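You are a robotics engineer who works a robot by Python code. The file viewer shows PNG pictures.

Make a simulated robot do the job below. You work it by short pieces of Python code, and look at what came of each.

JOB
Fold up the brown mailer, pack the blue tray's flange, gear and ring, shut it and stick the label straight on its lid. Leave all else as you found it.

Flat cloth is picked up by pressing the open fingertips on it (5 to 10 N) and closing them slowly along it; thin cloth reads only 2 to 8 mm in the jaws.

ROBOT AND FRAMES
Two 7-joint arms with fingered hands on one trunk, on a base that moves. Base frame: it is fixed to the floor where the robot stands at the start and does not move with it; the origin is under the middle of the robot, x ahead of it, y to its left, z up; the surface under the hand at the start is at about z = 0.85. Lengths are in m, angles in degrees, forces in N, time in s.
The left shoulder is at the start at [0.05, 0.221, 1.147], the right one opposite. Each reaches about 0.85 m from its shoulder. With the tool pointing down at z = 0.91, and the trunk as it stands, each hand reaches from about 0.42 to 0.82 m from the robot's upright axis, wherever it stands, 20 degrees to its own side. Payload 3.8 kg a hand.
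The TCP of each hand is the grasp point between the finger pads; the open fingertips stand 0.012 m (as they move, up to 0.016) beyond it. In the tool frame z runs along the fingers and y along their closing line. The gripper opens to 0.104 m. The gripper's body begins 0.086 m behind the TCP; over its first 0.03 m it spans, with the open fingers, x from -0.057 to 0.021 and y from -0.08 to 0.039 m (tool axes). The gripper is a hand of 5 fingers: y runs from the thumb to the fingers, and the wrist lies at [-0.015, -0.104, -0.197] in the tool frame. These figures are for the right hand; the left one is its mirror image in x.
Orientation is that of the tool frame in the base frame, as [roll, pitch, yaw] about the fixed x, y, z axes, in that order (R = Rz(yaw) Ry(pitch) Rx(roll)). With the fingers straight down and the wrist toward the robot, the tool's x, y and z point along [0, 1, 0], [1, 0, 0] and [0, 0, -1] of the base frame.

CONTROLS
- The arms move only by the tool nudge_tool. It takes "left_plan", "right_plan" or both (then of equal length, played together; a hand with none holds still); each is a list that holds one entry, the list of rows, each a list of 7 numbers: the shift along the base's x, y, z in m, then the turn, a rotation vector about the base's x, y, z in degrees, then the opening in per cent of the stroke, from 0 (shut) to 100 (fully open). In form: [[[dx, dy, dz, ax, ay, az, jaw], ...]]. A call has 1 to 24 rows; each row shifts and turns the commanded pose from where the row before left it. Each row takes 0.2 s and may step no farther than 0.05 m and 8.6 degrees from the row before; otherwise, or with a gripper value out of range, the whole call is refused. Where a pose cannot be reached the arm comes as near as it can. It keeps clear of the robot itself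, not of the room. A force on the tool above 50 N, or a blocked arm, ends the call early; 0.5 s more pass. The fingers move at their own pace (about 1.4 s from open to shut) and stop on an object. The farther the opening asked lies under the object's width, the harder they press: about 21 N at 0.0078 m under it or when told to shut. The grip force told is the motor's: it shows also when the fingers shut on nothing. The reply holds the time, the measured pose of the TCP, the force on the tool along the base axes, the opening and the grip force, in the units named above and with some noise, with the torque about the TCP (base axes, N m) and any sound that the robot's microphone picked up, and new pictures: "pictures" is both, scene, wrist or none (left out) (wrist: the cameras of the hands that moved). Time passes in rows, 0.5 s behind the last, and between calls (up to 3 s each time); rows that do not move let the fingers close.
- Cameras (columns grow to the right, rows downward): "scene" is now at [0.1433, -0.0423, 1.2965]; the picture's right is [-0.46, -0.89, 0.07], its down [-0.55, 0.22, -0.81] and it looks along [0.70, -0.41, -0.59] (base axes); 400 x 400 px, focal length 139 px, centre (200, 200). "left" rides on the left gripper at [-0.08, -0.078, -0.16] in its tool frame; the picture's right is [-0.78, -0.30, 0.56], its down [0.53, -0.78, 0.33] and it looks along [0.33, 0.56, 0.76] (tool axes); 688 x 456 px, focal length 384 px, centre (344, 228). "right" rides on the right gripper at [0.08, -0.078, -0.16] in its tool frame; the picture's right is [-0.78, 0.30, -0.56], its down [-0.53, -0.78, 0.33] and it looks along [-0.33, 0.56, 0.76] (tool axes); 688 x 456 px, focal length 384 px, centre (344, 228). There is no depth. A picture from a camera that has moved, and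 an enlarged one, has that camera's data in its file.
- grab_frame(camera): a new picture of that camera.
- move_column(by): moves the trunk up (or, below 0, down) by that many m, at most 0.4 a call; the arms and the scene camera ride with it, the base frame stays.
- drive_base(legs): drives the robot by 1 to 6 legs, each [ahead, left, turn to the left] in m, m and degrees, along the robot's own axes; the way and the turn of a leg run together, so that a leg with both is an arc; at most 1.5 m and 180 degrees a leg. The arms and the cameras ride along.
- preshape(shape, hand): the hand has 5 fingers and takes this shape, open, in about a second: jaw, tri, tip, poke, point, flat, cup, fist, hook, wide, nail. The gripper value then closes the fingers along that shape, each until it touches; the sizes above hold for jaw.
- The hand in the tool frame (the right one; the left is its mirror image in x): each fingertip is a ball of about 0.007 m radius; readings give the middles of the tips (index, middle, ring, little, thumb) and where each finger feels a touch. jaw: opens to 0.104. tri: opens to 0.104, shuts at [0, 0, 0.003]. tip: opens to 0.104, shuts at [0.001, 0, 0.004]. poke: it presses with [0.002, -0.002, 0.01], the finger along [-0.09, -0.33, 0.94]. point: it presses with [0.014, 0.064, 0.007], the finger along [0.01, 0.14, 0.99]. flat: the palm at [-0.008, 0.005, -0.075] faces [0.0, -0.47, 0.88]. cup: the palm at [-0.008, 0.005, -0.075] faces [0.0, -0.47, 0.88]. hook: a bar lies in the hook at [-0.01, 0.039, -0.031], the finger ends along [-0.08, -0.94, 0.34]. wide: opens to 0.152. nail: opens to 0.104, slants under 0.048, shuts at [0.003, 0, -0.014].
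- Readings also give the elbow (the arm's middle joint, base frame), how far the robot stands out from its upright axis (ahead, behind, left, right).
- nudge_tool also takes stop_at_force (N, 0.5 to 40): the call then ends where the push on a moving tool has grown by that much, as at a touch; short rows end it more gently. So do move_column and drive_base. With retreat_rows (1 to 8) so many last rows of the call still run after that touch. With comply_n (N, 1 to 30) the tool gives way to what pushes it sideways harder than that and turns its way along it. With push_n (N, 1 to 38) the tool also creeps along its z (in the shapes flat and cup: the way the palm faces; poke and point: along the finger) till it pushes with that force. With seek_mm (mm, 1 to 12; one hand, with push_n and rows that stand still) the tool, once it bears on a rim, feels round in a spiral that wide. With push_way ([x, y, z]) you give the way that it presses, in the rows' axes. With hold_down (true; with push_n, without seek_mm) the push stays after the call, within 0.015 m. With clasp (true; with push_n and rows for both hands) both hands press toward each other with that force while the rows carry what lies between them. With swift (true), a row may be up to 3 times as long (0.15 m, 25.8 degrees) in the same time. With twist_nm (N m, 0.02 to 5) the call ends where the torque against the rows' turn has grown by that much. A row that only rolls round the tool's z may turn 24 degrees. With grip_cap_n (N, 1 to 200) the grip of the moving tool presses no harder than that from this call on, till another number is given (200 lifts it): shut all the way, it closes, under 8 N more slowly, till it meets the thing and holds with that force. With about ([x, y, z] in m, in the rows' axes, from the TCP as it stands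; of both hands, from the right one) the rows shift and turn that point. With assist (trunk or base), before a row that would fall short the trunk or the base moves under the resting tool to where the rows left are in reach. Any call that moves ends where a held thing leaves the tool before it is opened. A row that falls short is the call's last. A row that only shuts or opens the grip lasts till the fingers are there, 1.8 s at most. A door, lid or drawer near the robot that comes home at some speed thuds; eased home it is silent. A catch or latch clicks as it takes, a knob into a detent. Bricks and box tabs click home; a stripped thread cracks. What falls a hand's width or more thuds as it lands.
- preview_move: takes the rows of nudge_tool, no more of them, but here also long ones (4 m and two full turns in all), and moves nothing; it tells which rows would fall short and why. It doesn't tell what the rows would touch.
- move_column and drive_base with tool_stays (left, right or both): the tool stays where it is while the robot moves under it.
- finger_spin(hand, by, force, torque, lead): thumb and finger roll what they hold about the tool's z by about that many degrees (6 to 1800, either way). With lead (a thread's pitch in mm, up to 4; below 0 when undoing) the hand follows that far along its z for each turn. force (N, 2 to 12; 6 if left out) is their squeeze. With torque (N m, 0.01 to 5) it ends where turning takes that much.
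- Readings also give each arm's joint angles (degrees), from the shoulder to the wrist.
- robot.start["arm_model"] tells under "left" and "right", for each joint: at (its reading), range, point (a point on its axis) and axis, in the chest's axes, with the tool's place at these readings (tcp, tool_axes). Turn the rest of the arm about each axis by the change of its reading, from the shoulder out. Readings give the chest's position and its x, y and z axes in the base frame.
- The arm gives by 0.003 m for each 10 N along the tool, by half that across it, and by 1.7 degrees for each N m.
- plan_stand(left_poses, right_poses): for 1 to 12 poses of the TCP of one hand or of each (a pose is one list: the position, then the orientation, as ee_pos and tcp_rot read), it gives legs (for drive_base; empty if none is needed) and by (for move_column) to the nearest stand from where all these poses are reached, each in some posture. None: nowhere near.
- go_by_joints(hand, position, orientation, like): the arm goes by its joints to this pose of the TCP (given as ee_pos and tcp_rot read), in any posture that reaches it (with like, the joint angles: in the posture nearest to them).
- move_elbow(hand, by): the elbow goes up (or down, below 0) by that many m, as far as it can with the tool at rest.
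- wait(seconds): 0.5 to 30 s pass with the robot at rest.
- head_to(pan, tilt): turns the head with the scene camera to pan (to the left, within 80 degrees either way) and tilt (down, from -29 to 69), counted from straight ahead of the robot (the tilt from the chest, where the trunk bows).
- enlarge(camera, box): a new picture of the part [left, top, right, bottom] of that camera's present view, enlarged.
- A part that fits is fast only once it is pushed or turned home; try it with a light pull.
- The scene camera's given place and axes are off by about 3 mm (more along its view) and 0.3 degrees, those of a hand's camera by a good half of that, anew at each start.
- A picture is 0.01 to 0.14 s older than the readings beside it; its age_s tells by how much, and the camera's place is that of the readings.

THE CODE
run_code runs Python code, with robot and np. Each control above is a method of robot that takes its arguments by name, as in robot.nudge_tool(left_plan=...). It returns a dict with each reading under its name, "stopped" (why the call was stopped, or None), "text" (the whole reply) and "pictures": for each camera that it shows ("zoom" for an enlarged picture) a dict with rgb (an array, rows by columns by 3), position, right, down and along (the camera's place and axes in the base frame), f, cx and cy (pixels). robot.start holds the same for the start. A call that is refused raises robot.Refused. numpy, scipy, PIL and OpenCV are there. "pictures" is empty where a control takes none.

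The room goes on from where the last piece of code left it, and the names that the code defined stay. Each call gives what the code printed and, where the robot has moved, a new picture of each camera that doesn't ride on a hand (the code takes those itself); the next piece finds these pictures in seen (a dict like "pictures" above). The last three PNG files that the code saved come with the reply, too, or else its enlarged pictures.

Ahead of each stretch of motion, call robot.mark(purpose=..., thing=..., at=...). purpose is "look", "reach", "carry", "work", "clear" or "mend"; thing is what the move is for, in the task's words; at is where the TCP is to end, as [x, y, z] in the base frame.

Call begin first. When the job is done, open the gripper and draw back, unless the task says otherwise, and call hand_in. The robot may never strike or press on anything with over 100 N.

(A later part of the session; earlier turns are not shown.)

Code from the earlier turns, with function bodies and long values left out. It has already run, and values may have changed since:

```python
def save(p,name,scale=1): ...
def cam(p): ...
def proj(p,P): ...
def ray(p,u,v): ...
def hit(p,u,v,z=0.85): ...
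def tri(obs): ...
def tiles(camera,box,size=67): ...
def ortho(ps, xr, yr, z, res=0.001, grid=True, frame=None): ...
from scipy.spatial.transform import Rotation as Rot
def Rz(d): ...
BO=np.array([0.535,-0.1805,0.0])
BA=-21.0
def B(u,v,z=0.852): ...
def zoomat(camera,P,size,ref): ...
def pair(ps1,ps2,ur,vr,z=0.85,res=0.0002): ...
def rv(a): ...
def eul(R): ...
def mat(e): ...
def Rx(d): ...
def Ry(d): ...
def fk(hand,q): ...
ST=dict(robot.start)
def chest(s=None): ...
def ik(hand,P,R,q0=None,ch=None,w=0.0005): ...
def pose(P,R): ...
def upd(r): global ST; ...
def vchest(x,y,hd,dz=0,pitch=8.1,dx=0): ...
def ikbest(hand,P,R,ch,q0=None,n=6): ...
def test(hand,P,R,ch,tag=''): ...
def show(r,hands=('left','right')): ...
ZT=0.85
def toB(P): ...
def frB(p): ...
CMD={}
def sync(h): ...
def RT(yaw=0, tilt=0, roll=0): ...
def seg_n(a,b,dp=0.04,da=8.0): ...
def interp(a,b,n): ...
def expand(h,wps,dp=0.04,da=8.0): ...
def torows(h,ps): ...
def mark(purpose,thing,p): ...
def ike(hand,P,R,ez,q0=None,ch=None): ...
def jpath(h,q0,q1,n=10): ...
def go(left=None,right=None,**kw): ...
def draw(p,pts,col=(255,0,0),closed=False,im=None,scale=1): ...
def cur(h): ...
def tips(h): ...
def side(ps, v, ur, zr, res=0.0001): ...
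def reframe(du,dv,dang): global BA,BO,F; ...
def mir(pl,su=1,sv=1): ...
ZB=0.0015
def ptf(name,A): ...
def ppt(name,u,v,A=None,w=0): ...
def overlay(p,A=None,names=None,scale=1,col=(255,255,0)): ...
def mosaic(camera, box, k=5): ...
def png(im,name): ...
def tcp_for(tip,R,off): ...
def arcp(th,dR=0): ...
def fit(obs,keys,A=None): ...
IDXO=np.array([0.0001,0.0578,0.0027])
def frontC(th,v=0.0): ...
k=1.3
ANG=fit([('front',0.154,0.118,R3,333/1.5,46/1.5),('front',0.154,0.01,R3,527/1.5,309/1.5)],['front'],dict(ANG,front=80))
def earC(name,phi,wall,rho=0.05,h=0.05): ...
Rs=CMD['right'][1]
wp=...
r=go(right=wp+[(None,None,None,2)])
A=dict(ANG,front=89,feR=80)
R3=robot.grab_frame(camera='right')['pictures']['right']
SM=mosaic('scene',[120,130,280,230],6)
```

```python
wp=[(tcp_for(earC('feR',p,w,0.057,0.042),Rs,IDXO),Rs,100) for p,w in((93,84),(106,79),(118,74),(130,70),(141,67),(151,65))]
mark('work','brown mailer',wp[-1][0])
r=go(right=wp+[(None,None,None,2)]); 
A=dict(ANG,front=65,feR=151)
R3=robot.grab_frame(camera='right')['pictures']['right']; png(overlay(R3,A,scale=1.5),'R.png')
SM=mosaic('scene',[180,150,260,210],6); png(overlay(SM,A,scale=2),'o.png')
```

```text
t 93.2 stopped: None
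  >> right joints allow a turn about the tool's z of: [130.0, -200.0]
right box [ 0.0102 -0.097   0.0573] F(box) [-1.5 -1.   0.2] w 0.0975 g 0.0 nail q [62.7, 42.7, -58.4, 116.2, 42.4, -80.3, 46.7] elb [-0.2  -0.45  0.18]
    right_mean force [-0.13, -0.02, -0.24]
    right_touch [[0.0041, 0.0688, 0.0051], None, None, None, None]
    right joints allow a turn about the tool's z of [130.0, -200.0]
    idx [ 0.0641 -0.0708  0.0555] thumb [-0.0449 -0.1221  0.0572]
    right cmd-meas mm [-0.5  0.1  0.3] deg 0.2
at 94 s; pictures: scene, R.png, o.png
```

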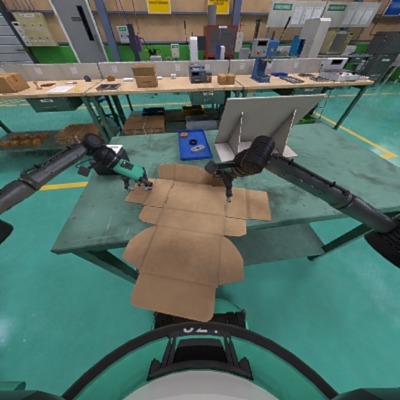

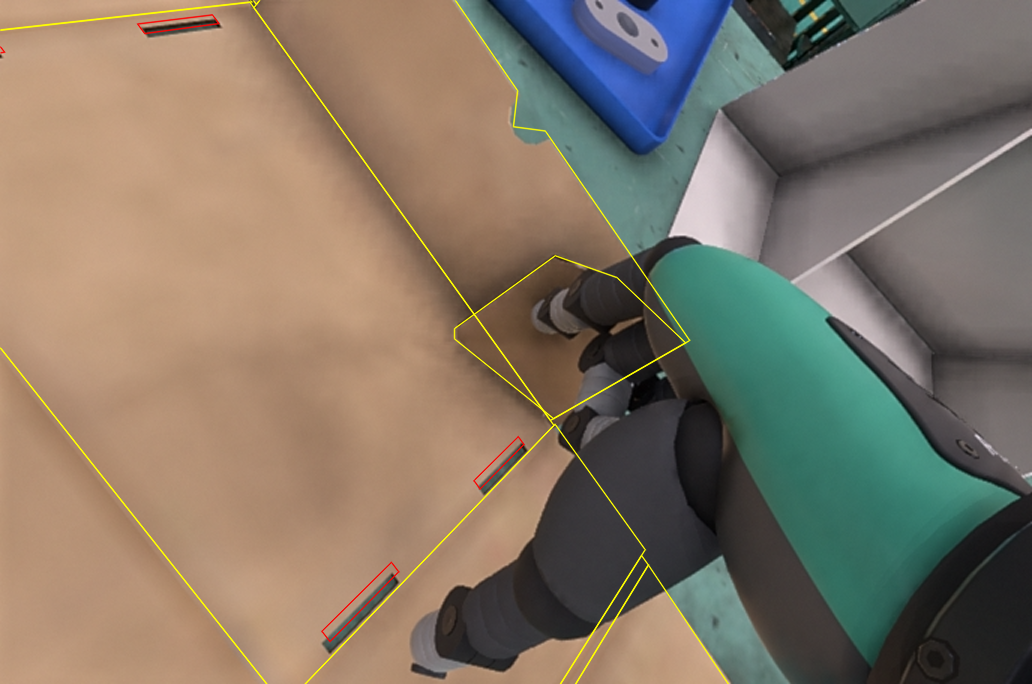

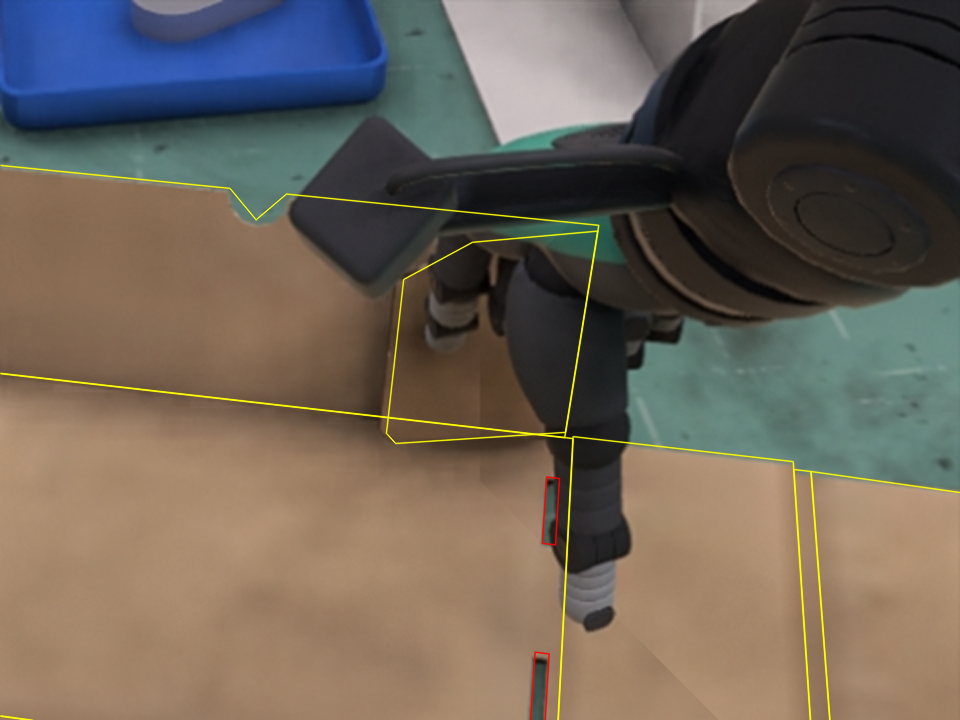

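```python
wp=[(tcp_for(earC('feR',p,w,0.057,0.042),Rs,IDXO),Rs,100) for p,w in((135,69),(118,74),(100,77))]+[(tcp_for([0.018,-0.14,0.05],Rs,IDXO),Rs,100),(tcp_for([-0.02,-0.20,0.06],Rs,IDXO),Rs,100)]
mark('clear','brown mailer',wp[-1][0])
r=go(right=wp+[(None,None,None,1)]); 
ANG.update(front=77,feR=88)
R3=robot.grab_frame(camera='right')['pictures']['right']; png(overlay(R3,ANG,scale=1.5),'R.png')
SM=mosaic('scene',[110,150,300,330],5); png(overlay(SM,ANG,scale=1.2),'o.png')
def old0(u,v,z=0): return toB(np.array([0.535,-0.1805,ZT+z])+Rz(-21)@np.array([u,v,0]))
E1,E2=old0(-0.217,0.18),old0(-0.153,-0.29); print('table edge',E1.round(3),E2.round(3))
def uedge(v): return E1[0]+(v-E1[1])*(E2[0]-E1[0])/(E2[1]-E1[1])
print([(v,round(uedge(v),3)) for v in(0.1,0,-0.05,-0.1,-0.15,-0.2,-0.3)])
print(toB([ST['robot x, y, heading'][0],ST['robot x, y, heading'][1],ZT]))
```

```text
t 96.3 stopped: None
  >> right joints allow a turn about the tool's z of: [110.0, -220.0]
right box [-0.0735 -0.2239  0.0618] F(box) [0.4 0.1 0.4] w 0.0933 g 0.0 nail q [49.2, 79.0, -48.4, 140.7, 52.9, -65.8, 48.3] elb [-0.31 -0.57  0.25]
    right joints allow a turn about the tool's z of [110.0, -220.0]
    idx [-0.0247 -0.2004  0.0578] thumb [-0.1285 -0.249   0.0616]
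    right cmd-meas mm [ 1.  -0.3  1. ] deg 0.2
table edge [-0.21   0.148  0.   ] [-0.069 -0.304  0.   ]
[(0.1, np.float64(-0.195)), (0, np.float64(-0.164)), (-0.05, np.float64(-0.148)), (-0.1, np.float64(-0.132)), (-0.15, np.float64(-0.117)), (-0.2, np.float64(-0.101)), (-0.3, np.float64(-0.07))]
[-0.50606137 -0.09649394  0.        ]
at 99 s; pictures: scene, R.png, o.png
```

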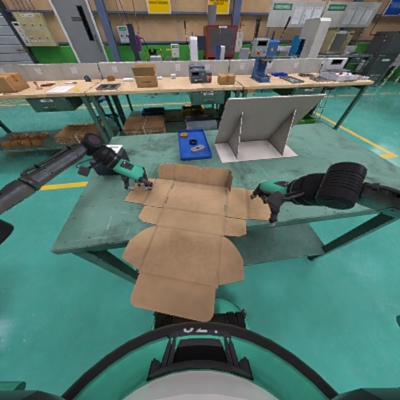

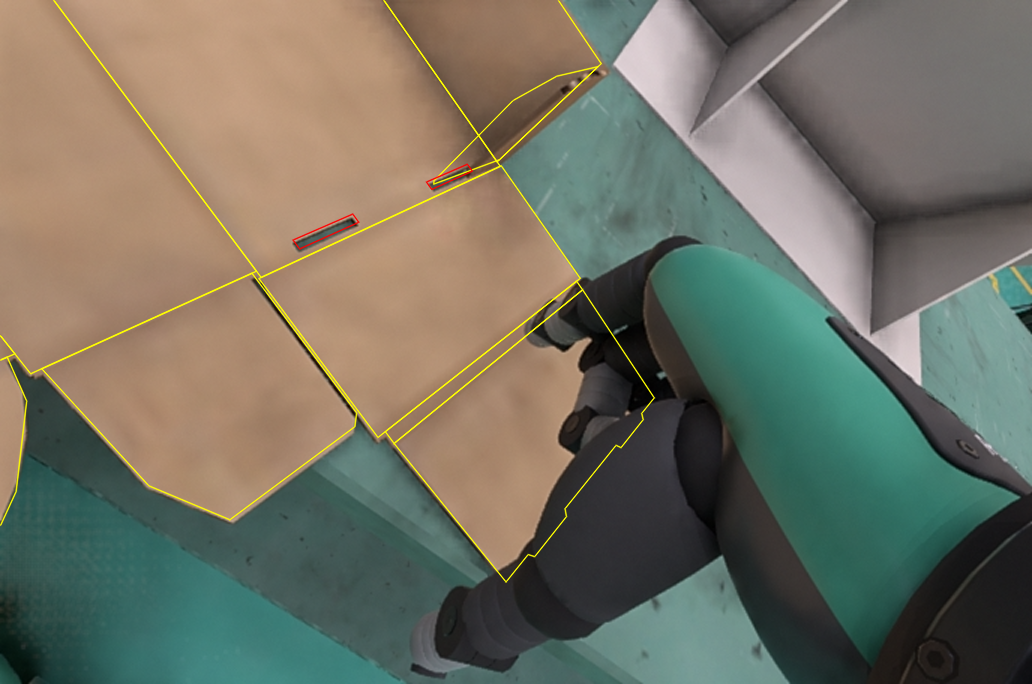

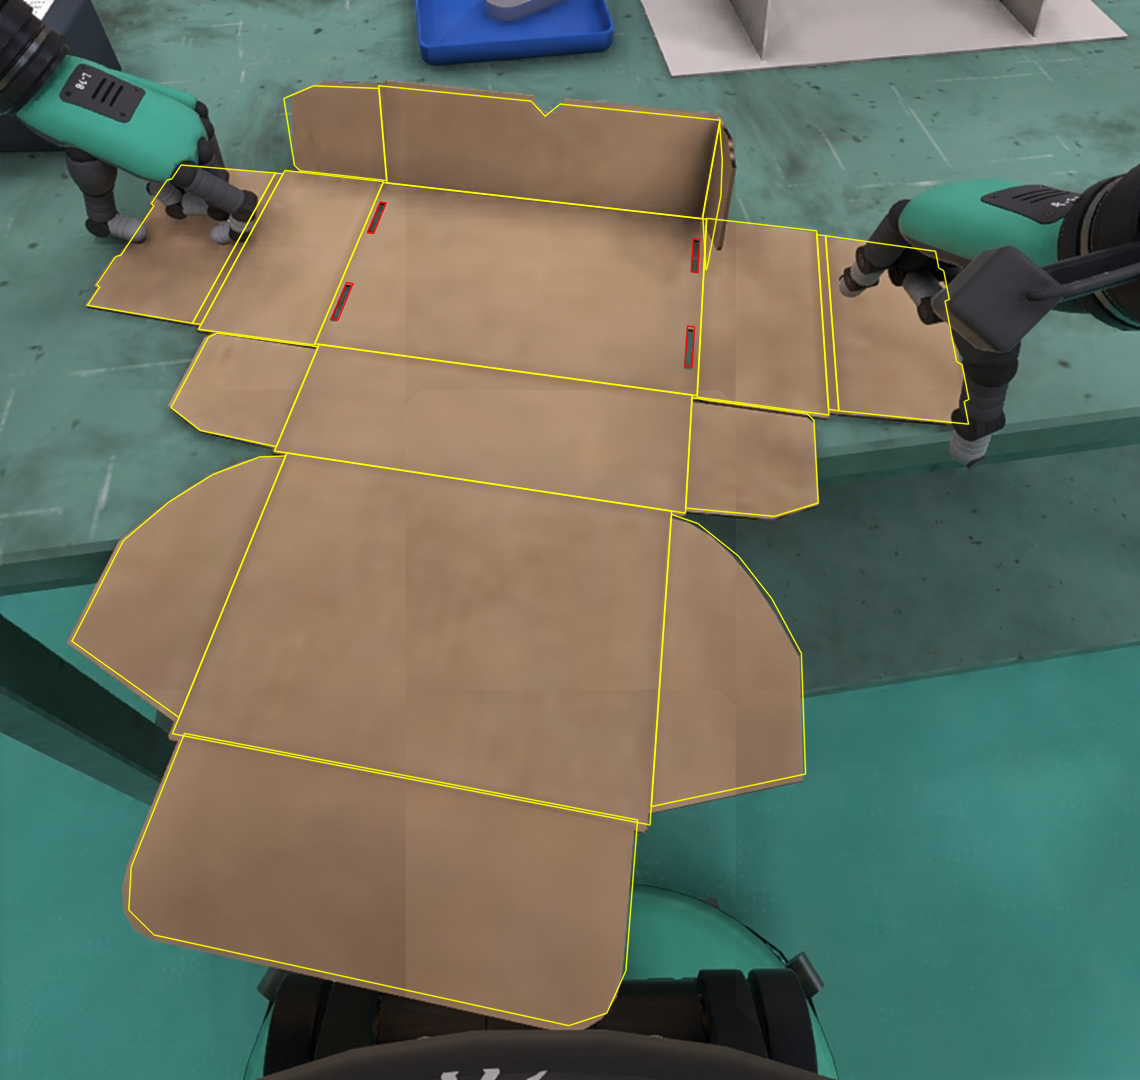

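```python
ANG=fit([('front',0.154,0.118,SM,386/1.2,82/1.2),('front',0.154,-0.118,R3,604/1.5,68/1.5),('feR',0.083,-0.19,SM,720/1.2,249/1.2),('feR',0.137,-0.19,SM,735/1.2,160/1.2)],['front','feR'])
def lidpose(th,r,v,a,b,gam,off=0.0095,tipoff=IDXO):
    t=np.radians(th); n=np.array([np.sin(t),0,np.cos(t)]); er=np.array([-np.cos(t),0,np.sin(t)])
    f=np.array([0,np.sqrt(1-a*a-b*b),0])+a*n+b*er
    x0=n-(n@f)*f; x0/=np.linalg.norm(x0); y0=np.cross(f,x0); g=np.radians(gam)
    x=x0*np.cos(g)-y0*np.sin(g); y=np.cross(f,x)
    R=Rz(BA)@np.stack([x,y,f],1); tip=np.array([-0.077,v,ZB])+r*er-off*n
    return tcp_for(tip,R,tipoff),R,tip
KF=[(0,0.10,-0.075,0.2,0.3,10),(20,0.10,-0.075,0.2,0.25,28),(40,0.10,-0.075,0.22,0.15,45),(60,0.098,-0.073,0.25,0.0,60),(80,0.095,-0.07,0.28,-0.12,70),(100,0.092,-0.07,0.32,-0.2,76),(120,0.09,-0.07,0.36,-0.2,80),(143,0.09,-0.07,0.4,-0.15,82)]
q=[20,40,-20,110,90,-20,0]
for kf in KF:
    p,R,tip=lidpose(*kf)
    for ez in (0.98,):
        q,e,a,pts=ike('right',frB(p),R,0.95+0.0006*kf[0],q0=q); print(kf[0],'tip',tip.round(3),q.round(0),round(e,4),round(a,1),'elb',toB(pts[3]).round(2),'wr',toB(pts[5]).round(2))
p,R,tip=lidpose(*KF[0]); f=Rz(BA).T@R[:,2]
for ez in(0.9,0.95,1.0,1.05):
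    q,e,a,pts=ike('right',frB(p-0.13*f-[0,0,0.005]),R,ez,q0=[20,40,-20,110,90,-20,0]); print(q.round(0),round(e,4),round(a,1),'elb',toB(pts[3]).round(2),'wr',toB(pts[5]).round(2))
```

```text
{'front': 64.0691, 'feR': 83.1533} rms 1.75
0 tip [-0.177 -0.075 -0.008] [-21.  37. -24. 107. 161. -49. -56.] 0.0 0.0 elb [-0.49 -0.48  0.07] wr [-0.27 -0.3  -0.09]
20 tip [-0.174 -0.075  0.027] [-29.  31. -19. 115. 161. -43. -56.] 0.0 0.0 elb [-0.53 -0.47  0.08] wr [-0.3  -0.28 -0.06]
40 tip [-0.16  -0.075  0.059] [-37.  25. -17. 126. 161. -31. -60.] 0.0 0.0 elb [-0.57 -0.45  0.09] wr [-0.33 -0.26 -0.02]
60 tip [-0.134 -0.073  0.082] [-50. -20.  -8. 138.  91. -43. -15.] 0.0 0.0 elb [-0.65 -0.24  0.13] wr [-0.34 -0.23  0.04]
80 tip [-0.103 -0.07   0.093] [-44. -20. -14. 141.  61. -34.  10.] 0.0192 5.1 elb [-0.64 -0.23  0.11] wr [-0.31 -0.21  0.08]
100 tip [-0.07  -0.07   0.094] [-24. -20. -14. 141.  19. -53.  54.] 0.0411 6.0 elb [-0.56 -0.22  0.05] wr [-0.24 -0.19  0.14]
120 tip [-0.04  -0.07   0.084] [  0. -20. -14. 141.   1. -90.  78.] 0.0137 2.0 elb [-0.45 -0.2   0.02] wr [-0.2  -0.19  0.23]
143 tip [-0.011 -0.07   0.063] [  18.  -20.   -6.  129.    3. -110.   93.] 0.0001 0.0 elb [-0.36 -0.19  0.03] wr [-0.13 -0.19  0.26]
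[-22.  23.   4.  92. 141. -75. -35.] 0.0 0.0 elb [-0.51 -0.44  0.05] wr [-0.23 -0.42 -0.12]
[-21.  39. -10.  92. 161. -68. -48.] 0.0 0.0 elb [-0.48 -0.5   0.08] wr [-0.23 -0.42 -0.12]
[-21.  39. -10.  92. 161. -68. -48.] 0.0 0.0 elb [-0.48 -0.5   0.08] wr [-0.23 -0.42 -0.12]
[-21.  39. -10.  92. 161. -68. -48.] 0.0001 0.0 elb [-0.48 -0.5   0.08] wr [-0.23 -0.42 -0.12]
at 99 s; pictures: none, as the robot has not moved
```

```python
KF=[(0,0.10,-0.08,0.18,0.3,10),(20,0.10,-0.08,0.15,0.25,30),(40,0.10,-0.083,0.1,0.15,50),(60,0.098,-0.085,0.05,0.05,70),(80,0.095,-0.085,0.03,0.0,84),(100,0.092,-0.085,0.05,-0.05,88),(120,0.09,-0.085,0.1,-0.05,88),(143,0.09,-0.085,0.15,0.0,88)]
HANDPTS=np.array([[0,0.058,0.003],[0,-0.059,0.002],[0,0.055,-0.04],[0.024,0.04,-0.085],[-0.058,0.03,-0.085],[-0.05,0.0,-0.035],[-0.05,0.035,-0.04],[0.024,-0.07,-0.1],[-0.05,-0.07,-0.12],[0.08,-0.078,-0.16],[-0.015,-0.104,-0.197]])
def hp(p,R,h='right'):
    H=HANDPTS*([1,1,1] if h=='right' else [-1,1,1]); return p+H@(Rz(BA).T@R).T
q=np.array([-15,25,0,100,140,-60,-35.])
for kf in KF:
    p,R,tip=lidpose(*kf)
    q,e,a,pts=ike('right',frB(p),R,0.91+0.001*kf[0],q0=q); print(kf[0],'tip',tip.round(3),q.round(0),round(e,4),round(a,1),'elb',toB(pts[3]).round(2),'wr',toB(pts[5]).round(2),'sh dist',np.linalg.norm(pts[5]-pts[1]).round(3))
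    t=np.radians(kf[0]); H=hp(p,R); print('     n-dist',((H-[-0.077,0,0])@[np.sin(t),0,np.cos(t)]).round(3),' minz on table',min([x[2] for x in H if x[0]>uedge(x[1])-0.01]+[9]))
p,R,tip=lidpose(*KF[0]); f=Rz(BA).T@R[:,2]
PS=p-0.12*f-[0,0,0.008]
q,e,a,pts=ike('right',frB(PS),R,0.91,q0=[-15,25,0,100,140,-60,-35.]); QS=q; print(q.round(0),hp(PS,R).round(3))
c,C=chest()
for s in np.linspace(0,1,11):
    pp,rr,pts=fk('right',np.array(ST['right_joint angles'])*(1-s)+QS*s); H=hp(toB(C@pp+c),C@rr)
    print(round(s,1),'idx',H[0].round(2),'thumb',H[1].round(2),'minz over table',round(min([x[2] for x in H if x[0]>uedge(x[1])-0.015]+[9]),3))
```

```text
0 tip [-0.177 -0.08  -0.008] [-27.  25. -11. 108. 141. -54. -42.] 0.0 0.0 elb [-0.53 -0.44  0.06] wr [-0.27 -0.31 -0.09] sh dist 0.413
     n-dist [-0.008 -0.028 -0.016 -0.004 -0.085 -0.073 -0.068 -0.025 -0.1    0.017
 -0.086]  minz on table 9
20 tip [-0.174 -0.08   0.027] [-30.  32. -18. 116. 159. -44. -57.] 0.0 0.0 elb [-0.53 -0.47  0.08] wr [-0.29 -0.29 -0.06] sh dist 0.381
     n-dist [-0.008 -0.066 -0.016 -0.01  -0.085 -0.085 -0.069 -0.066 -0.133 -0.031
 -0.131]  minz on table 9
40 tip [-0.16  -0.083  0.059] [-35.  31. -15. 126. 161. -32. -62.] 0.0 0.0 elb [-0.55 -0.47  0.09] wr [-0.31 -0.28 -0.02] sh dist 0.337
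     n-dist [-0.008 -0.098 -0.015 -0.015 -0.075 -0.088 -0.062 -0.101 -0.15  -0.077
 -0.161]  minz on table 9
60 tip [-0.134 -0.085  0.082] [-35.  34. -13. 133. 161. -20. -62.] 0.0 0.0 elb [-0.54 -0.48  0.1 ] wr [-0.29 -0.28  0.03] sh dist 0.302
     n-dist [-0.009 -0.118 -0.014 -0.022 -0.059 -0.082 -0.049 -0.126 -0.152 -0.117
 -0.176]  minz on table 0.08157697572589503
80 tip [-0.103 -0.085  0.093] [-29.  43. -13. 138. 161.  -6. -51.] 0.0 0.0 elb [-0.5  -0.51  0.1 ] wr [-0.27 -0.28  0.07] sh dist 0.279
     n-dist [-0.009 -0.125 -0.013 -0.027 -0.046 -0.073 -0.038 -0.137 -0.145 -0.141
 -0.178]  minz on table 0.04161841059294997
100 tip [-0.07  -0.085  0.094] [ -9.  64. -24. 141. 157.  13. -15.] 0.0055 1.6 elb [-0.4  -0.56  0.16] wr [-0.23 -0.28  0.12] sh dist 0.265
     n-dist [-0.01  -0.126 -0.015 -0.031 -0.044 -0.071 -0.036 -0.142 -0.145 -0.151
 -0.182]  minz on table 0.047771912464858526
120 tip [-0.04  -0.085  0.084] [ 120.   72. -142.  141.  161.   25.   32.] 0.0028 0.7 elb [-0.27 -0.56  0.32] wr [-0.19 -0.27  0.17] sh dist 0.265
     n-dist [-0.01  -0.126 -0.017 -0.036 -0.049 -0.073 -0.039 -0.147 -0.151 -0.159
 -0.192]  minz on table 0.057656849870180146
143 tip [-0.011 -0.085  0.063] [ 126.   61. -144.  128.  161.    9.   63.] 0.0106 7.4 elb [-0.24 -0.53  0.35] wr [-0.12 -0.27  0.18] sh dist 0.326
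     n-dist [-0.01  -0.126 -0.02  -0.041 -0.053 -0.075 -0.041 -0.152 -0.157 -0.167
 -0.201]  minz on table 0.0580844483640234
[-23.  28.   1.  93. 145. -72. -38.] [[-0.141 -0.192 -0.038]
 [-0.251 -0.225 -0.058]
 [-0.131 -0.233 -0.046]
 [-0.134 -0.285 -0.033]
 [-0.135 -0.269 -0.114]
 [-0.179 -0.232 -0.103]
 [-0.144 -0.227 -0.098]
 [-0.234 -0.329 -0.055]
 [-0.22  -0.331 -0.13 ]
 [-0.23  -0.399 -0.013]
 [-0.233 -0.42  -0.116]]
0.0 idx [-0.02 -0.2   0.06] thumb [-0.13 -0.25  0.06] minz over table 0.059
0.1 idx [-0.05 -0.18  0.02] thumb [-0.15 -0.24  0.04] minz over table 0.023
0.2 idx [-0.07 -0.15 -0.  ] thumb [-0.16 -0.22  0.02] minz over table -0.003
0.3 idx [-0.1  -0.13 -0.02] thumb [-0.18 -0.21  0.01] minz over table -0.019
0.4 idx [-0.13 -0.11 -0.03] thumb [-0.2 -0.2  0. ] minz over table -0.025
0.5 idx [-0.15 -0.09 -0.02] thumb [-0.22 -0.19 -0.  ] minz over table -0.032
0.6 idx [-0.16 -0.09 -0.02] thumb [-0.23 -0.18 -0.01] minz over table -0.041
0.7 idx [-0.16 -0.09 -0.01] thumb [-0.23 -0.18 -0.01] minz over table -0.048
0.8 idx [-0.15 -0.11 -0.01] thumb [-0.24 -0.19 -0.02] minz over table -0.062
0.9 idx [-0.14 -0.14 -0.02] thumb [-0.24 -0.2  -0.04] minz over table 9
1.0 idx [-0.14 -0.19 -0.04] thumb [-0.25 -0.22 -0.06] minz over table 9
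at 99 s; pictures: none, as the robot has not moved
```

```python
x,y,hd=ST['robot x, y, heading']
def track(h,poses,q,ch,verbose=True):
    out=[]
    for i,(p,R) in enumerate(poses):
        q,e,a,pts=ik(h,frB(p),R,q,ch,w=0.003); out.append(q)
        if verbose: print(i,q.round(0),round(e,4),round(a,1),'elb',toB(pts[3]).round(2),'wr',toB(pts[5]).round(2))
    return out
def kfi(KF,th): K=np.array(KF,float); return [th]+[np.interp(th,K[:,0],K[:,j]) for j in range(1,K.shape[1])]
KF=[(0,0.10,-0.08,0.18,0.3,10),(20,0.10,-0.08,0.15,0.27,27),(40,0.10,-0.08,0.1,0.22,44),(60,0.098,-0.08,0.05,0.15,58),(80,0.095,-0.08,0.03,0.08,68),(100,0.092,-0.08,0.03,0.0,76),(120,0.09,-0.08,0.05,-0.05,82),(143,0.09,-0.08,0.1,-0.05,86)]
for dz,dx,pitch in((0.15,-0.01,4),):
    ch=vchest(x,y,hd,dz=dz,pitch=pitch,dx=dx)
    for ez in(1.03,1.08):
        p,R,tip=lidpose(*KF[0]); q,e,a,pts=ike('right',frB(PS),R,ez,q0=[-15,25,0,100,140,-60,-35.],ch=ch); print('start',q.round(0),e,a)
        track('right',[lidpose(*kfi(KF,t))[:2] for t in range(0,145,12)],q,ch)
    q,e,a,pts=ik('left',np.array(ST['left_ee_pos']),mat(ST['left_tcp_rot']),None,ch); print('left',q.round(0),e,a)
```

```text
start [  6.  24. -32.  34. 161. -92. -64.] 7.955554227637884e-07 0.0003167518141946051
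0 [ -7.  22. -33.  63. 160. -70. -66.] 0.0001 0.0 elb [-0.44 -0.41  0.17] wr [-0.27 -0.31 -0.09]
1 [-12.  24. -30.  71. 162. -66. -65.] 0.0 0.0 elb [-0.47 -0.42  0.18] wr [-0.28 -0.3  -0.07]
2 [-17.  23. -27.  79. 162. -60. -63.] 0.0 0.0 elb [-0.49 -0.42  0.19] wr [-0.29 -0.29 -0.05]
3 [-22.  24. -24.  88. 162. -53. -62.] 0.0 0.0 elb [-0.51 -0.43  0.19] wr [-0.3  -0.29 -0.02]
4 [-25.  25. -23.  96. 162. -45. -60.] 0.0 0.0 elb [-0.52 -0.44  0.2 ] wr [-0.3  -0.28  0.01]
5 [-26.  28. -22. 103. 162. -35. -56.] 0.0 0.0 elb [-0.52 -0.45  0.21] wr [-0.29 -0.28  0.04]
6 [-26.  32. -22. 110. 162. -24. -49.] 0.0 0.0 elb [-0.51 -0.47  0.22] wr [-0.28 -0.28  0.08]
7 [-22.  38. -25. 115. 162. -13. -41.] 0.0 0.0 elb [-0.49 -0.49  0.22] wr [-0.26 -0.28  0.11]
8 [-15.  46. -31. 119. 162.  -2. -28.] 0.0 0.0 elb [-0.44 -0.51  0.24] wr [-0.24 -0.28  0.14]
9 [  1.  57. -44. 120. 162.   7. -11.] 0.0 0.0 elb [-0.38 -0.54  0.27] wr [-0.21 -0.27  0.16]
10 [ 32.  64. -73. 119. 162.  11.   9.] 0.0001 0.1 elb [-0.31 -0.54  0.32] wr [-0.18 -0.27  0.19]
11 [  68.   63. -107.  116.  162.   11.   32.] 0.0001 0.1 elb [-0.25 -0.53  0.37] wr [-0.15 -0.27  0.2 ]
12 [  89.   55. -127.  111.  162.    6.   51.] 0.0 0.0 elb [-0.21 -0.5   0.42] wr [-0.11 -0.26  0.21]
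start [  6.  24. -32.  34. 161. -92. -64.] 1.618581151949424e-05 0.006443547883683843
0 [ -7.  22. -33.  63. 160. -70. -66.] 0.0001 0.0 elb [-0.44 -0.41  0.17] wr [-0.27 -0.31 -0.09]
1 [-12.  24. -30.  71. 162. -66. -65.] 0.0 0.0 elb [-0.47 -0.42  0.18] wr [-0.28 -0.3  -0.07]
2 [-17.  23. -27.  79. 162. -60. -63.] 0.0 0.0 elb [-0.49 -0.42  0.19] wr [-0.29 -0.29 -0.05]
3 [-22.  24. -24.  88. 162. -53. -62.] 0.0 0.0 elb [-0.51 -0.43  0.19] wr [-0.3  -0.29 -0.02]
4 [-25.  25. -23.  96. 162. -45. -60.] 0.0 0.0 elb [-0.52 -0.44  0.2 ] wr [-0.3  -0.28  0.01]
5 [-26.  28. -22. 103. 162. -35. -56.] 0.0 0.0 elb [-0.52 -0.45  0.21] wr [-0.29 -0.28  0.04]
6 [-26.  32. -22. 110. 162. -24. -49.] 0.0 0.0 elb [-0.51 -0.47  0.22] wr [-0.28 -0.28  0.08]
7 [-22.  38. -25. 115. 162. -13. -41.] 0.0 0.0 elb [-0.49 -0.49  0.22] wr [-0.26 -0.28  0.11]
8 [-15.  46. -31. 119. 162.  -2. -28.] 0.0 0.0 elb [-0.44 -0.51  0.24] wr [-0.24 -0.28  0.14]
9 [  1.  57. -44. 120. 162.   7. -11.] 0.0 0.0 elb [-0.38 -0.54  0.27] wr [-0.21 -0.27  0.16]
10 [ 32.  64. -73. 119. 162.  11.   9.] 0.0001 0.1 elb [-0.31 -0.54  0.32] wr [-0.18 -0.27  0.19]
11 [  68.   63. -107.  116.  162.   11.   32.] 0.0001 0.1 elb [-0.25 -0.53  0.37] wr [-0.15 -0.27  0.2 ]
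12 [  89.   55. -127.  111.  162.    6.   51.] 0.0 0.0 elb [-0.21 -0.5   0.42] wr [-0.11 -0.26  0.21]
left [  60.   31.  -65.   37.  106.  -74. -102.] 2.763961735120039e-06 0.0008093194213347917
at 99 s; pictures: none, as the robot has not moved
```

```python
for dz,dx,pitch in((0.0,0,8.1),(0.08,-0.005,6)):
    ch=vchest(x,y,hd,dz=dz,pitch=pitch,dx=dx); print('dz',dz)
    p,R,tip=lidpose(*KF[0]); q,e,a,pts=ike('right',frB(PS),R,0.93+dz,q0=[-15,25,0,100,-30,60,130.],ch=ch); print('start',q.round(0),e,a)
    track('right',[lidpose(*kfi(KF,t))[:2] for t in range(0,145,12)],q,ch)
```

```text
dz 0.0
start [-23.  37.  -8.  93. -23.  67. 134.] 2.176682013516092e-13 5.495838692393394e-11
0 [-25.  31. -17. 108. -30.  51. 131.] 0.0 0.0 elb [-0.51 -0.47  0.07] wr [-0.27 -0.31 -0.09]
1 [-29.  30. -15. 113. -28.  47. 132.] 0.0 0.0 elb [-0.53 -0.47  0.08] wr [-0.28 -0.3  -0.07]
2 [-32.  29. -14. 119. -28.  42. 133.] 0.0 0.0 elb [-0.54 -0.47  0.08] wr [-0.29 -0.29 -0.05]
3 [-35.  30. -13. 125. -28.  35. 134.] 0.0 0.0 elb [-0.55 -0.47  0.09] wr [-0.3  -0.29 -0.02]
4 [-36.  32. -13. 131. -28.  26. 137.] 0.0 0.0 elb [-0.55 -0.48  0.1 ] wr [-0.3  -0.28  0.01]
5 [-34.  37. -13. 136. -27.  16. 141.] 0.0 0.0 elb [-0.53 -0.5   0.1 ] wr [-0.29 -0.28  0.04]
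6 [-30.  45. -14. 141. -23.   4. 147.] 0.0 0.0 elb [-0.5  -0.52  0.11] wr [-0.28 -0.28  0.07]
7 [-21.  54. -17. 142. -16.  -5. 153.] 0.0043 1.3 elb [-0.45 -0.55  0.13] wr [-0.26 -0.28  0.1 ]
8 [ -7.  65. -24. 142.  -4. -13. 158.] 0.0077 2.1 elb [-0.39 -0.56  0.16] wr [-0.23 -0.28  0.13]
9 [ 12.  72. -34. 142.  17. -20. 155.] 0.0047 1.2 elb [-0.35 -0.57  0.19] wr [-0.21 -0.28  0.16]
10 [ 25.  72. -40. 140.  39. -27. 145.] 0.0 0.0 elb [-0.33 -0.57  0.2 ] wr [-0.18 -0.27  0.19]
11 [ 33.  68. -42. 135.  58. -35. 138.] 0.0 0.0 elb [-0.31 -0.56  0.19] wr [-0.15 -0.27  0.2 ]
12 [ 39.  63. -42. 128.  71. -44. 135.] 0.0 0.0 elb [-0.29 -0.54  0.18] wr [-0.11 -0.26  0.21]
dz 0.08
start [  1.  46. -49.  70.   6.  75. 110.] 1.8757704923623682e-11 3.6616886251538523e-09
0 [ -3.  42. -50.  87.   5.  57. 103.] 0.0 0.0 elb [-0.42 -0.49  0.15] wr [-0.27 -0.31 -0.09]
1 [ -7.  44. -48.  93.   8.  53. 101.] 0.0 0.0 elb [-0.43 -0.5   0.15] wr [-0.28 -0.3  -0.07]
2 [-11.  45. -45. 100.  12.  49.  99.] 0.0 0.0 elb [-0.44 -0.5   0.16] wr [-0.29 -0.29 -0.05]
3 [-15.  46. -41. 107.  16.  43.  96.] 0.0 0.0 elb [-0.45 -0.51  0.17] wr [-0.3  -0.29 -0.02]
4 [-19.  47. -37. 113.  19.  35.  95.] 0.0 0.0 elb [-0.46 -0.52  0.18] wr [-0.3  -0.28  0.01]
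5 [-21.  48. -33. 119.  23.  26.  94.] 0.0 0.0 elb [-0.46 -0.52  0.18] wr [-0.29 -0.28  0.04]
6 [-23.  48. -28. 125.  27.  15.  96.] 0.0 0.0 elb [-0.47 -0.53  0.19] wr [-0.28 -0.28  0.08]
7 [-22.  48. -24. 129.  30.   4.  99.] 0.0 0.0 elb [-0.46 -0.53  0.19] wr [-0.26 -0.28  0.11]
8 [-18.  48. -21. 132.  34.  -9. 103.] 0.0 0.0 elb [-0.45 -0.53  0.18] wr [-0.24 -0.28  0.14]
9 [-11.  50. -21. 132.  40. -20. 108.] 0.0 0.0 elb [-0.42 -0.53  0.18] wr [-0.21 -0.27  0.16]
10 [ -3.  50. -23. 130.  48. -30. 111.] 0.0 0.0 elb [-0.39 -0.52  0.18] wr [-0.18 -0.27  0.19]
11 [  6.  49. -24. 127.  55. -40. 115.] 0.0 0.0 elb [-0.37 -0.51  0.18] wr [-0.15 -0.27  0.2 ]
12 [ 14.  46. -26. 121.  62. -50. 118.] 0.0 0.0 elb [-0.34 -0.5   0.17] wr [-0.11 -0.26  0.21]
at 99 s; pictures: none, as the robot has not moved
```

```python
mark('reach','brown mailer',cur('right'))
r=robot.move_column(by=0.08,tool_stays='both'); show(r); print(r['chest position'],r['chest axes'],r['trunk travel left (down, up)'])
sync('right'); sync('left')
p,R,tip=lidpose(*KF[0]); RS0=R
def jsim(h,q0,q1,n=10):
    c,C=chest()
    for s in np.linspace(0,1,n+1):
        pp,rr,pts=fk(h,np.array(q0)*(1-s)+np.array(q1)*s); H=hp(toB(C@pp+c),C@rr,h)
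        print(round(s,1),'idx',H[0].round(2),'thumb',H[1].round(2),'cam',H[9].round(2),'minz over table',round(min([x[2] for x in H if x[0]>uedge(x[1])-0.015]+[9]),3))
QS,e,a,pts=ike('right',frB(PS),R,1.02,q0=[1,46,-49,70,6,75,110.]); print(QS.round(0),e,a)
jsim('right',ST['right_joint angles'],QS)
```

```text
t 100.6 stopped: None
left box [-0.003   0.2414 -0.0033] F(box) [-2.8  3.5 31.4] w 0.0459 g 0.0 nail q [64.4, 35.1, -65.2, 45.4, 106.4, -78.2, -94.2] elb [-0.31  0.31  0.27]
    left_still pressing with 28
    left_touch [[-0.0051, 0.0275, -0.006], None, None, None, [0.0021, -0.0259, -0.0073]]
    idx [-0.0004  0.2121  0.0113] thumb [-0.0075  0.2725  0.0119]
right box [-0.0728 -0.2236  0.0599] F(box) [-0.3  0.4 -0.3] w 0.0933 g 0.1 nail q [42.2, 72.9, -60.4, 131.1, 39.2, -57.4, 49.8] elb [-0.32 -0.56  0.3 ]
    idx [-0.024  -0.2002  0.0558] thumb [-0.1279 -0.2487  0.0598]
[0.0024, 0.0117, 1.2331] [[0.9314, -0.3592, -0.0588], [0.3598, 0.933, 0.0008], [0.0546, -0.0219, 0.9983]] [-0.305, 0.152]
[ 11.  48. -66.  66.  18.  76. 106.] 2.960451973712087e-12 5.511376045961343e-10
0.0 idx [-0.02 -0.2   0.06] thumb [-0.13 -0.25  0.06] cam [-0.18 -0.18  0.22] minz over table 0.058
0.1 idx [ 0.   -0.18  0.04] thumb [-0.11 -0.22  0.03] cam [-0.16 -0.19  0.21] minz over table 0.035
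0.2 idx [ 0.02 -0.16  0.03] thumb [-0.09 -0.2   0.01] cam [-0.14 -0.19  0.19] minz over table 0.014
0.3 idx [ 0.03 -0.15  0.02] thumb [-0.08 -0.18 -0.  ] cam [-0.13 -0.21  0.17] minz over table -0.004
0.4 idx [ 0.03 -0.14  0.01] thumb [-0.08 -0.17 -0.02] cam [-0.13 -0.23  0.15] minz over table -0.019
0.5 idx [ 0.02 -0.14 -0.  ] thumb [-0.09 -0.16 -0.03] cam [-0.13 -0.25  0.12] minz over table -0.034
0.6 idx [ 0.   -0.14 -0.01] thumb [-0.11 -0.16 -0.04] cam [-0.14 -0.28  0.1 ] minz over table -0.054
0.7 idx [-0.02 -0.15 -0.02] thumb [-0.13 -0.17 -0.05] cam [-0.16 -0.3   0.07] minz over table -0.071
0.8 idx [-0.06 -0.16 -0.03] thumb [-0.17 -0.18 -0.06] cam [-0.18 -0.33  0.04] minz over table -0.086
0.9 idx [-0.1  -0.17 -0.04] thumb [-0.21 -0.2  -0.06] cam [-0.2  -0.37  0.01] minz over table -0.1
1.0 idx [-0.14 -0.19 -0.04] thumb [-0.25 -0.22 -0.06] cam [-0.23 -0.4  -0.01] minz over table 9
at 101 s; pictures: scene
```

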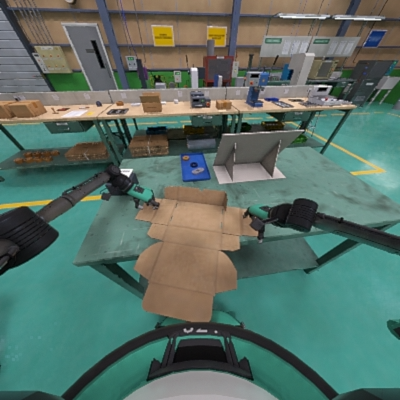

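```python
p,R,tip=lidpose(*KF[0]); f=Rz(BA).T@R[:,2]
PS=p-0.145*f+[-0.008,0,-0.002]
PH=PS+[-0.015,0,0.125]
QH,e,a,pts=ike('right',frB(PH),R,1.06,q0=[1,46,-49,70,6,55,110.]); print(QH.round(0),e,a)
jsim('right',ST['right_joint angles'],QH)
track('right',[(PH+(PS-PH)*s,R) for s in(0.33,0.66,1)]+[(p,R)],QH,None)
print(hp(PS,R).round(3))
```

```text
[-31.  51.  -9. 101.  -8.  63. 128.] 2.241337918953692e-15 2.303612950508349e-13
0.0 idx [-0.02 -0.2   0.06] thumb [-0.13 -0.25  0.06] cam [-0.18 -0.18  0.22] minz over table 0.058
0.1 idx [-0.   -0.17  0.07] thumb [-0.11 -0.21  0.05] cam [-0.17 -0.18  0.22] minz over table 0.053
0.2 idx [ 0.01 -0.14  0.08] thumb [-0.1  -0.18  0.05] cam [-0.16 -0.19  0.22] minz over table 0.053
0.3 idx [ 0.02 -0.13  0.09] thumb [-0.09 -0.15  0.06] cam [-0.15 -0.2   0.22] minz over table 0.058
0.4 idx [ 0.02 -0.12  0.1 ] thumb [-0.09 -0.14  0.06] cam [-0.16 -0.22  0.22] minz over table 0.065
0.5 idx [ 0.01 -0.12  0.11] thumb [-0.1  -0.14  0.07] cam [-0.16 -0.25  0.21] minz over table 0.069
0.6 idx [-0.01 -0.13  0.11] thumb [-0.12 -0.15  0.08] cam [-0.17 -0.28  0.19] minz over table 0.063
0.7 idx [-0.04 -0.15  0.11] thumb [-0.15 -0.16  0.08] cam [-0.18 -0.31  0.17] minz over table 0.055
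0.8 idx [-0.07 -0.17  0.11] thumb [-0.18 -0.18  0.08] cam [-0.2  -0.35  0.15] minz over table 0.046
0.9 idx [-0.11 -0.19  0.1 ] thumb [-0.22 -0.21  0.07] cam [-0.22 -0.38  0.13] minz over table 0.095
1.0 idx [-0.16 -0.22  0.09] thumb [-0.27 -0.25  0.07] cam [-0.25 -0.42  0.11] minz over table 9
0 [-24.  46. -15.  91. -11.  67. 128.] 0.0 0.0 elb [-0.48 -0.52  0.18] wr [-0.24 -0.44 -0.03]
1 [-17.  41. -19.  79. -14.  73. 127.] 0.0 0.0 elb [-0.47 -0.5   0.16] wr [-0.24 -0.44 -0.07]
2 [ -9.  36. -23.  65. -17.  79. 125.] 0.0 0.0 elb [-0.44 -0.47  0.14] wr [-0.23 -0.44 -0.11]
3 [-15.  29. -28.  84. -21.  59. 121.] 0.0 0.0 elb [-0.48 -0.45  0.12] wr [-0.27 -0.31 -0.09]
[[-0.141 -0.215 -0.036]
 [-0.252 -0.248 -0.056]
 [-0.131 -0.257 -0.044]
 [-0.135 -0.308 -0.032]
 [-0.135 -0.293 -0.113]
 [-0.179 -0.256 -0.101]
 [-0.145 -0.251 -0.096]
 [-0.234 -0.352 -0.053]
 [-0.22  -0.354 -0.129]
 [-0.23  -0.423 -0.011]
 [-0.233 -0.443 -0.114]]
at 101 s; pictures: none, as the robot has not moved
```

```python
R0c=CMD['right'][1]; dR=Rot.from_matrix(RS0@R0c.T).as_rotvec(); print(np.degrees(np.linalg.norm(dR)))
for s,pm in((0.3,[-0.135,-0.27,0.075]),):
    Rm=rv(dR*s)@R0c; pm=np.array(pm)
    qs=track('right',[(cur('right')+(pm-cur('right'))*t,rv(dR*s*t)@R0c) for t in(0.25,0.5,0.75,1)],ST['right_joint angles'],None)
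    jsim('right',qs[-1],QH)
print('all by rows')
qs=track('right',[(cur('right')+(PH-cur('right'))*t,rv(dR*t)@R0c) for t in np.linspace(0.1,1,10)],ST['right_joint angles'],None)
```

```text
100.50114502737699
0 [ 40.  82. -60. 133.  45. -45.  50.] 0.0 0.0 elb [-0.35 -0.58  0.33] wr [-0.17 -0.32  0.26]
1 [ 39.  89. -62. 133.  53. -32.  48.] 0.0 0.0 elb [-0.37 -0.59  0.37] wr [-0.18 -0.35  0.25]
2 [ 36.  96. -64. 133.  68. -19.  37.] 0.0 0.0 elb [-0.39 -0.6   0.39] wr [-0.19 -0.39  0.24]
3 [ 46. 100. -77. 131. 107. -13.   1.] 0.0002 0.1 elb [-0.41 -0.6   0.4 ] wr [-0.2  -0.42  0.23]
0.0 idx [-0.08 -0.24  0.08] thumb [-0.19 -0.29  0.07] cam [-0.21 -0.32  0.25] minz over table 0.077
0.1 idx [-0.05 -0.23  0.08] thumb [-0.16 -0.27  0.06] cam [-0.2  -0.31  0.24] minz over table 0.082
0.2 idx [-0.02 -0.21  0.1 ] thumb [-0.13 -0.24  0.07] cam [-0.18 -0.3   0.23] minz over table 0.079
0.3 idx [-0.01 -0.19  0.11] thumb [-0.12 -0.22  0.07] cam [-0.18 -0.29  0.23] minz over table 0.083
0.4 idx [-0.01 -0.18  0.13] thumb [-0.11 -0.2   0.09] cam [-0.18 -0.3   0.22] minz over table 0.085
0.5 idx [-0.01 -0.17  0.15] thumb [-0.12 -0.18  0.1 ] cam [-0.18 -0.31  0.21] minz over table 0.092
0.6 idx [-0.03 -0.17  0.15] thumb [-0.13 -0.18  0.11] cam [-0.19 -0.32  0.2 ] minz over table 0.092
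0.7 idx [-0.05 -0.18  0.15] thumb [-0.15 -0.18  0.11] cam [-0.2  -0.35  0.18] minz over table 0.087
0.8 idx [-0.08 -0.19  0.14] thumb [-0.19 -0.2   0.1 ] cam [-0.21 -0.37  0.16] minz over table 0.073
0.9 idx [-0.11 -0.2   0.12] thumb [-0.22 -0.22  0.09] cam [-0.23 -0.4   0.14] minz over table 0.121
1.0 idx [-0.16 -0.22  0.09] thumb [-0.27 -0.25  0.07] cam [-0.25 -0.42  0.11] minz over table 9
all by rows
0 [ 40.  80. -60. 132.  46. -43.  51.] 0.0 0.0 elb [-0.34 -0.58  0.33] wr [-0.17 -0.31  0.25]
1 [ 38.  86. -62. 131.  56. -29.  47.] 0.0 0.0 elb [-0.36 -0.59  0.35] wr [-0.17 -0.35  0.24]
2 [ 36.  90. -64. 129.  76. -16.  32.] 0.0001 0.0 elb [-0.37 -0.59  0.37] wr [-0.18 -0.38  0.22]
3 [ 41.  92. -75. 126. 133. -10. -22.] 0.0003 0.2 elb [-0.38 -0.6   0.37] wr [-0.18 -0.4   0.2 ]
4 [ 109.   95. -145.  123.  162.  -18.  -50.] 0.0021 0.9 elb [-0.4  -0.6   0.35] wr [-0.19 -0.42  0.18]
5 [ 109.  100. -145.  124.  162.  -24.  -47.] 0.0137 5.3 elb [-0.43 -0.6   0.35] wr [-0.2  -0.44  0.17]
6 [ 109.  106. -145.  125.  162.  -30.  -45.] 0.0257 9.8 elb [-0.45 -0.6   0.34] wr [-0.22 -0.45  0.17]
7 [ 108.  111. -145.  125.  162.  -35.  -42.] 0.0379 14.3 elb [-0.48 -0.6   0.33] wr [-0.23 -0.46  0.16]
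8 [ 108.  116. -145.  126.  162.  -40.  -39.] 0.0504 18.8 elb [-0.51 -0.59  0.33] wr [-0.25 -0.47  0.16]
9 [ 107.  122. -145.  127.  162.  -45.  -36.] 0.0631 23.3 elb [-0.53 -0.59  0.32] wr [-0.27 -0.48  0.15]
at 101 s; pictures: none, as the robot has not moved
```

```python
def jclear(h,q0,q1):
    c,C=chest(); m=9; mt=9
    for s in np.linspace(0.05,1,20):
        pp,rr,pts=fk(h,np.array(q0)*(1-s)+np.array(q1)*s); H=hp(toB(C@pp+c),C@rr,h)
        d=np.linalg.norm(H-np.clip(H,[0.0,-0.135,0],[0.12,0.2,0.09]),axis=1).min(); m=min(m,d); mt=min(mt,H[:,2].min())
    return round(m,3),round(mt,3)
for dv in(0,-0.04):
    for dz in(0.125,0.16):
        for ez in(1.03,1.08,1.13):
            PH=PS+[-0.015,dv,dz]
            QH,e,a,pts=ike('right',frB(PH),RS0,ez,q0=[1,46,-49,70,6,55,110.]); print(dv,dz,ez,QH.round(0),round(e,4),jclear('right',ST['right_joint angles'],QH))
```

```text
0 0.125 1.03 [-32.  39.   0. 101. -23.  66. 140.] 0.0 (np.float64(0.006), np.float64(-0.004))
0 0.125 1.08 [-28.  59. -18. 101.   3.  63. 120.] 0.0 (np.float64(0.0), np.float64(-0.004))
0 0.125 1.13 [  8.  75. -66. 101.  29.  68. 100.] 0.0 (np.float64(0.025), np.float64(-0.004))
0 0.16 1.03 [-36.  35.   8. 108. -28.  65. 148.] 0.0 (np.float64(0.011), np.float64(0.031))
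0 0.16 1.08 [-37.  54.  -3. 108.  -6.  60. 130.] 0.0 (np.float64(0.0), np.float64(0.031))
0 0.16 1.13 [-28.  72. -22. 108.  18.  62. 111.] 0.0 (np.float64(0.019), np.float64(0.031))
-0.04 0.125 1.03 [-34.  38.   7.  97. -25.  73. 144.] 0.0 (np.float64(0.01), np.float64(-0.004))
-0.04 0.125 1.08 [-33.  56.  -8.  97.  -2.  69. 126.] 0.0 (np.float64(0.005), np.float64(-0.004))
-0.04 0.125 1.13 [-14.  74. -41.  97.  22.  72. 108.] 0.0 (np.float64(0.026), np.float64(-0.004))
-0.04 0.16 1.03 [-37.  34.  14. 105. -29.  72. 151.] 0.0 (np.float64(0.016), np.float64(0.031))
-0.04 0.16 1.08 [-41.  51.   5. 105.  -9.  66. 135.] 0.0 (np.float64(0.006), np.float64(0.031))
-0.04 0.16 1.13 [-40.  68.  -7. 105.  11.  67. 118.] 0.0 (np.float64(0.018), np.float64(0.031))
at 101 s; pictures: none, as the robot has not moved
```

```python
PH=PS+[-0.05,-0.03,0.135]
QH,e,a,pts=ike('right',frB(PH),RS0,1.12,q0=[1,46,-49,70,6,55,110.]); cl=jclear('right',ST['right_joint angles'],QH); print(QH.round(0),e,cl)
if cl[0]>0.025:
    mark('reach','brown mailer',PS)
    r=robot.go_by_joints(hand='right',position=frB(PH).tolist(),orientation=eul(RS0).tolist(),like=QH.tolist()); show(r); sync('right')
    go(right=[(PS,RS0,100),(p,RS0,100)],preview=True)
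```

```text
[-41.  66. -12. 104.   9.  68. 114.] 4.157132975618599e-15 (np.float64(0.014), np.float64(0.006))
at 101 s; pictures: none, as the robot has not moved
```

```python
best=[]
for du in(-0.015,-0.04):
  for dv in(0,-0.04,-0.08):
    for dz in(0.11,0.135):
        for ez in(1.13,1.15,1.17):
            PH=PS+[du,dv,dz]
            QH,e,a,pts=ike('right',frB(PH),RS0,ez,q0=[10,60,-66,100,25,65,100.]); cl=jclear('right',ST['right_joint angles'],QH)
            best.append((cl[0],du,dv,dz,ez,QH.round(0),round(e,4),cl[1]))
for b in sorted(best,key=lambda b:-b[0])[:14]: print(b)
```

```text
(np.float64(0.043), -0.04, 0, 0.11, 1.17, array([  69.,   67., -144.,  100.,   50.,   81.,   82.]), np.float64(0.0), np.float64(-0.019))
(np.float64(0.042), -0.04, 0, 0.135, 1.17, array([  68.,   75., -138.,  106.,   45.,   76.,   86.]), np.float64(0.0), np.float64(0.003))
(np.float64(0.041), -0.015, 0, 0.11, 1.17, array([  71.,   65., -144.,   98.,   52.,   82.,   85.]), np.float64(0.0), np.float64(-0.019))
(np.float64(0.04), -0.04, 0, 0.11, 1.15, array([  60.,   71., -132.,  100.,   45.,   78.,   85.]), np.float64(0.0), np.float64(-0.019))
(np.float64(0.04), -0.04, -0.04, 0.11, 1.17, array([  69.,   71., -144.,   97.,   46.,   85.,   86.]), np.float64(0.0), np.float64(-0.022))
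(np.float64(0.04), -0.04, -0.08, 0.135, 1.17, array([ -4.,  83., -60.,  98.,  29.,  81., 101.]), np.float64(0.0), np.float64(0.003))
(np.float64(0.039), -0.015, 0, 0.135, 1.17, array([  71.,   73., -139.,  103.,   47.,   76.,   88.]), np.float64(0.0), np.float64(0.004))
(np.float64(0.039), -0.04, -0.08, 0.11, 1.17, array([  68.,   74., -144.,   92.,   44.,   90.,   91.]), np.float64(0.0), np.float64(-0.028))
(np.float64(0.038), -0.015, -0.08, 0.135, 1.15, array([-21.,  78., -35.,  95.,  23.,  77., 110.]), np.float64(0.0), np.float64(0.006))
(np.float64(0.038), -0.04, -0.04, 0.135, 1.17, array([  40.,   82., -107.,  102.,   35.,   77.,   94.]), np.float64(0.0), np.float64(0.003))
(np.float64(0.037), -0.015, 0, 0.11, 1.15, array([  63.,   69., -133.,   98.,   47.,   79.,   88.]), np.float64(0.0), np.float64(-0.019))
(np.float64(0.037), -0.015, -0.04, 0.11, 1.17, array([  71.,   69., -144.,   94.,   48.,   86.,   89.]), np.float64(0.0), np.float64(-0.021))
(np.float64(0.037), -0.04, 0, 0.135, 1.15, array([ 15.,  79., -78., 106.,  32.,  69.,  95.]), np.float64(0.0), np.float64(0.006))
(np.float64(0.036), -0.015, -0.08, 0.11, 1.13, array([-10.,  75., -47.,  89.,  22.,  79., 109.]), np.float64(0.0), np.float64(-0.019))
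at 101 s; pictures: none, as the robot has not moved
```

```python
PH=PS+[-0.015,-0.08,0.115]
QH,e,a,pts=ike('right',frB(PH),RS0,1.13,q0=[10,60,-66,100,25,65,100.]); print(QH.round(0),jclear('right',ST['right_joint angles'],QH))
c,C=chest(); mz=9
for s in np.linspace(0,1,30):
    pp,rr,pts=fk('right',np.array(ST['right_joint angles'])*(1-s)+QH*s); H=hp(toB(C@pp+c),C@rr); mz=min([x[2] for x in H if x[0]>uedge(x[1])-0.025]+[mz])
print(mz)
if mz>0.022:
    mark('reach','brown mailer',PS)
    r=robot.go_by_joints(hand='right',position=frB(PH).tolist(),orientation=eul(RS0).tolist(),like=QH.tolist()); show(r); sync('right')
    go(right=[(PS,RS0,100),(p,RS0,100)],preview=True)
```

```text
[-16.  74. -39.  90.  20.  78. 111.] (np.float64(0.036), np.float64(-0.014))
0.0033674164475328075
at 101 s; pictures: none, as the robot has not moved
```

```python
PH=PS+[-0.015,-0.08,0.145]
QH,e,a,pts=ike('right',frB(PH),RS0,1.155,q0=[10,60,-66,100,25,65,100.]); cl=jclear('right',ST['right_joint angles'],QH); print(QH.round(0),cl)
c,C=chest(); mz=9
for s in np.linspace(0,1,30):
    pp,rr,pts=fk('right',np.array(ST['right_joint angles'])*(1-s)+QH*s); H=hp(toB(C@pp+c),C@rr); mz=min([x[2] for x in H if x[0]>uedge(x[1])-0.025]+[mz])
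print(mz)
if mz>0.022 and cl[0]>0.03:
    mark('reach','brown mailer',PS)
    r=robot.go_by_joints(hand='right',position=frB(PH).tolist(),orientation=eul(RS0).tolist(),like=QH.tolist()); show(r); sync('right')
    go(right=[(PS,RS0,100),(p,RS0,100)],preview=True)
```

```text
[-30.  78. -25.  97.  22.  76. 111.] (np.float64(0.039), np.float64(0.016))
0.02263470899106316
Traceback (most recent call last):
  File "code51", line 10, in <module>
    r=robot.go_by_joints(hand='right',position=frB(PH).tolist(),orientation=eul(RS0).tolist(),like=QH.tolist()); show(r); sync('right')
Refused: it found no way there; nothing moved
at 101 s; pictures: scene
```

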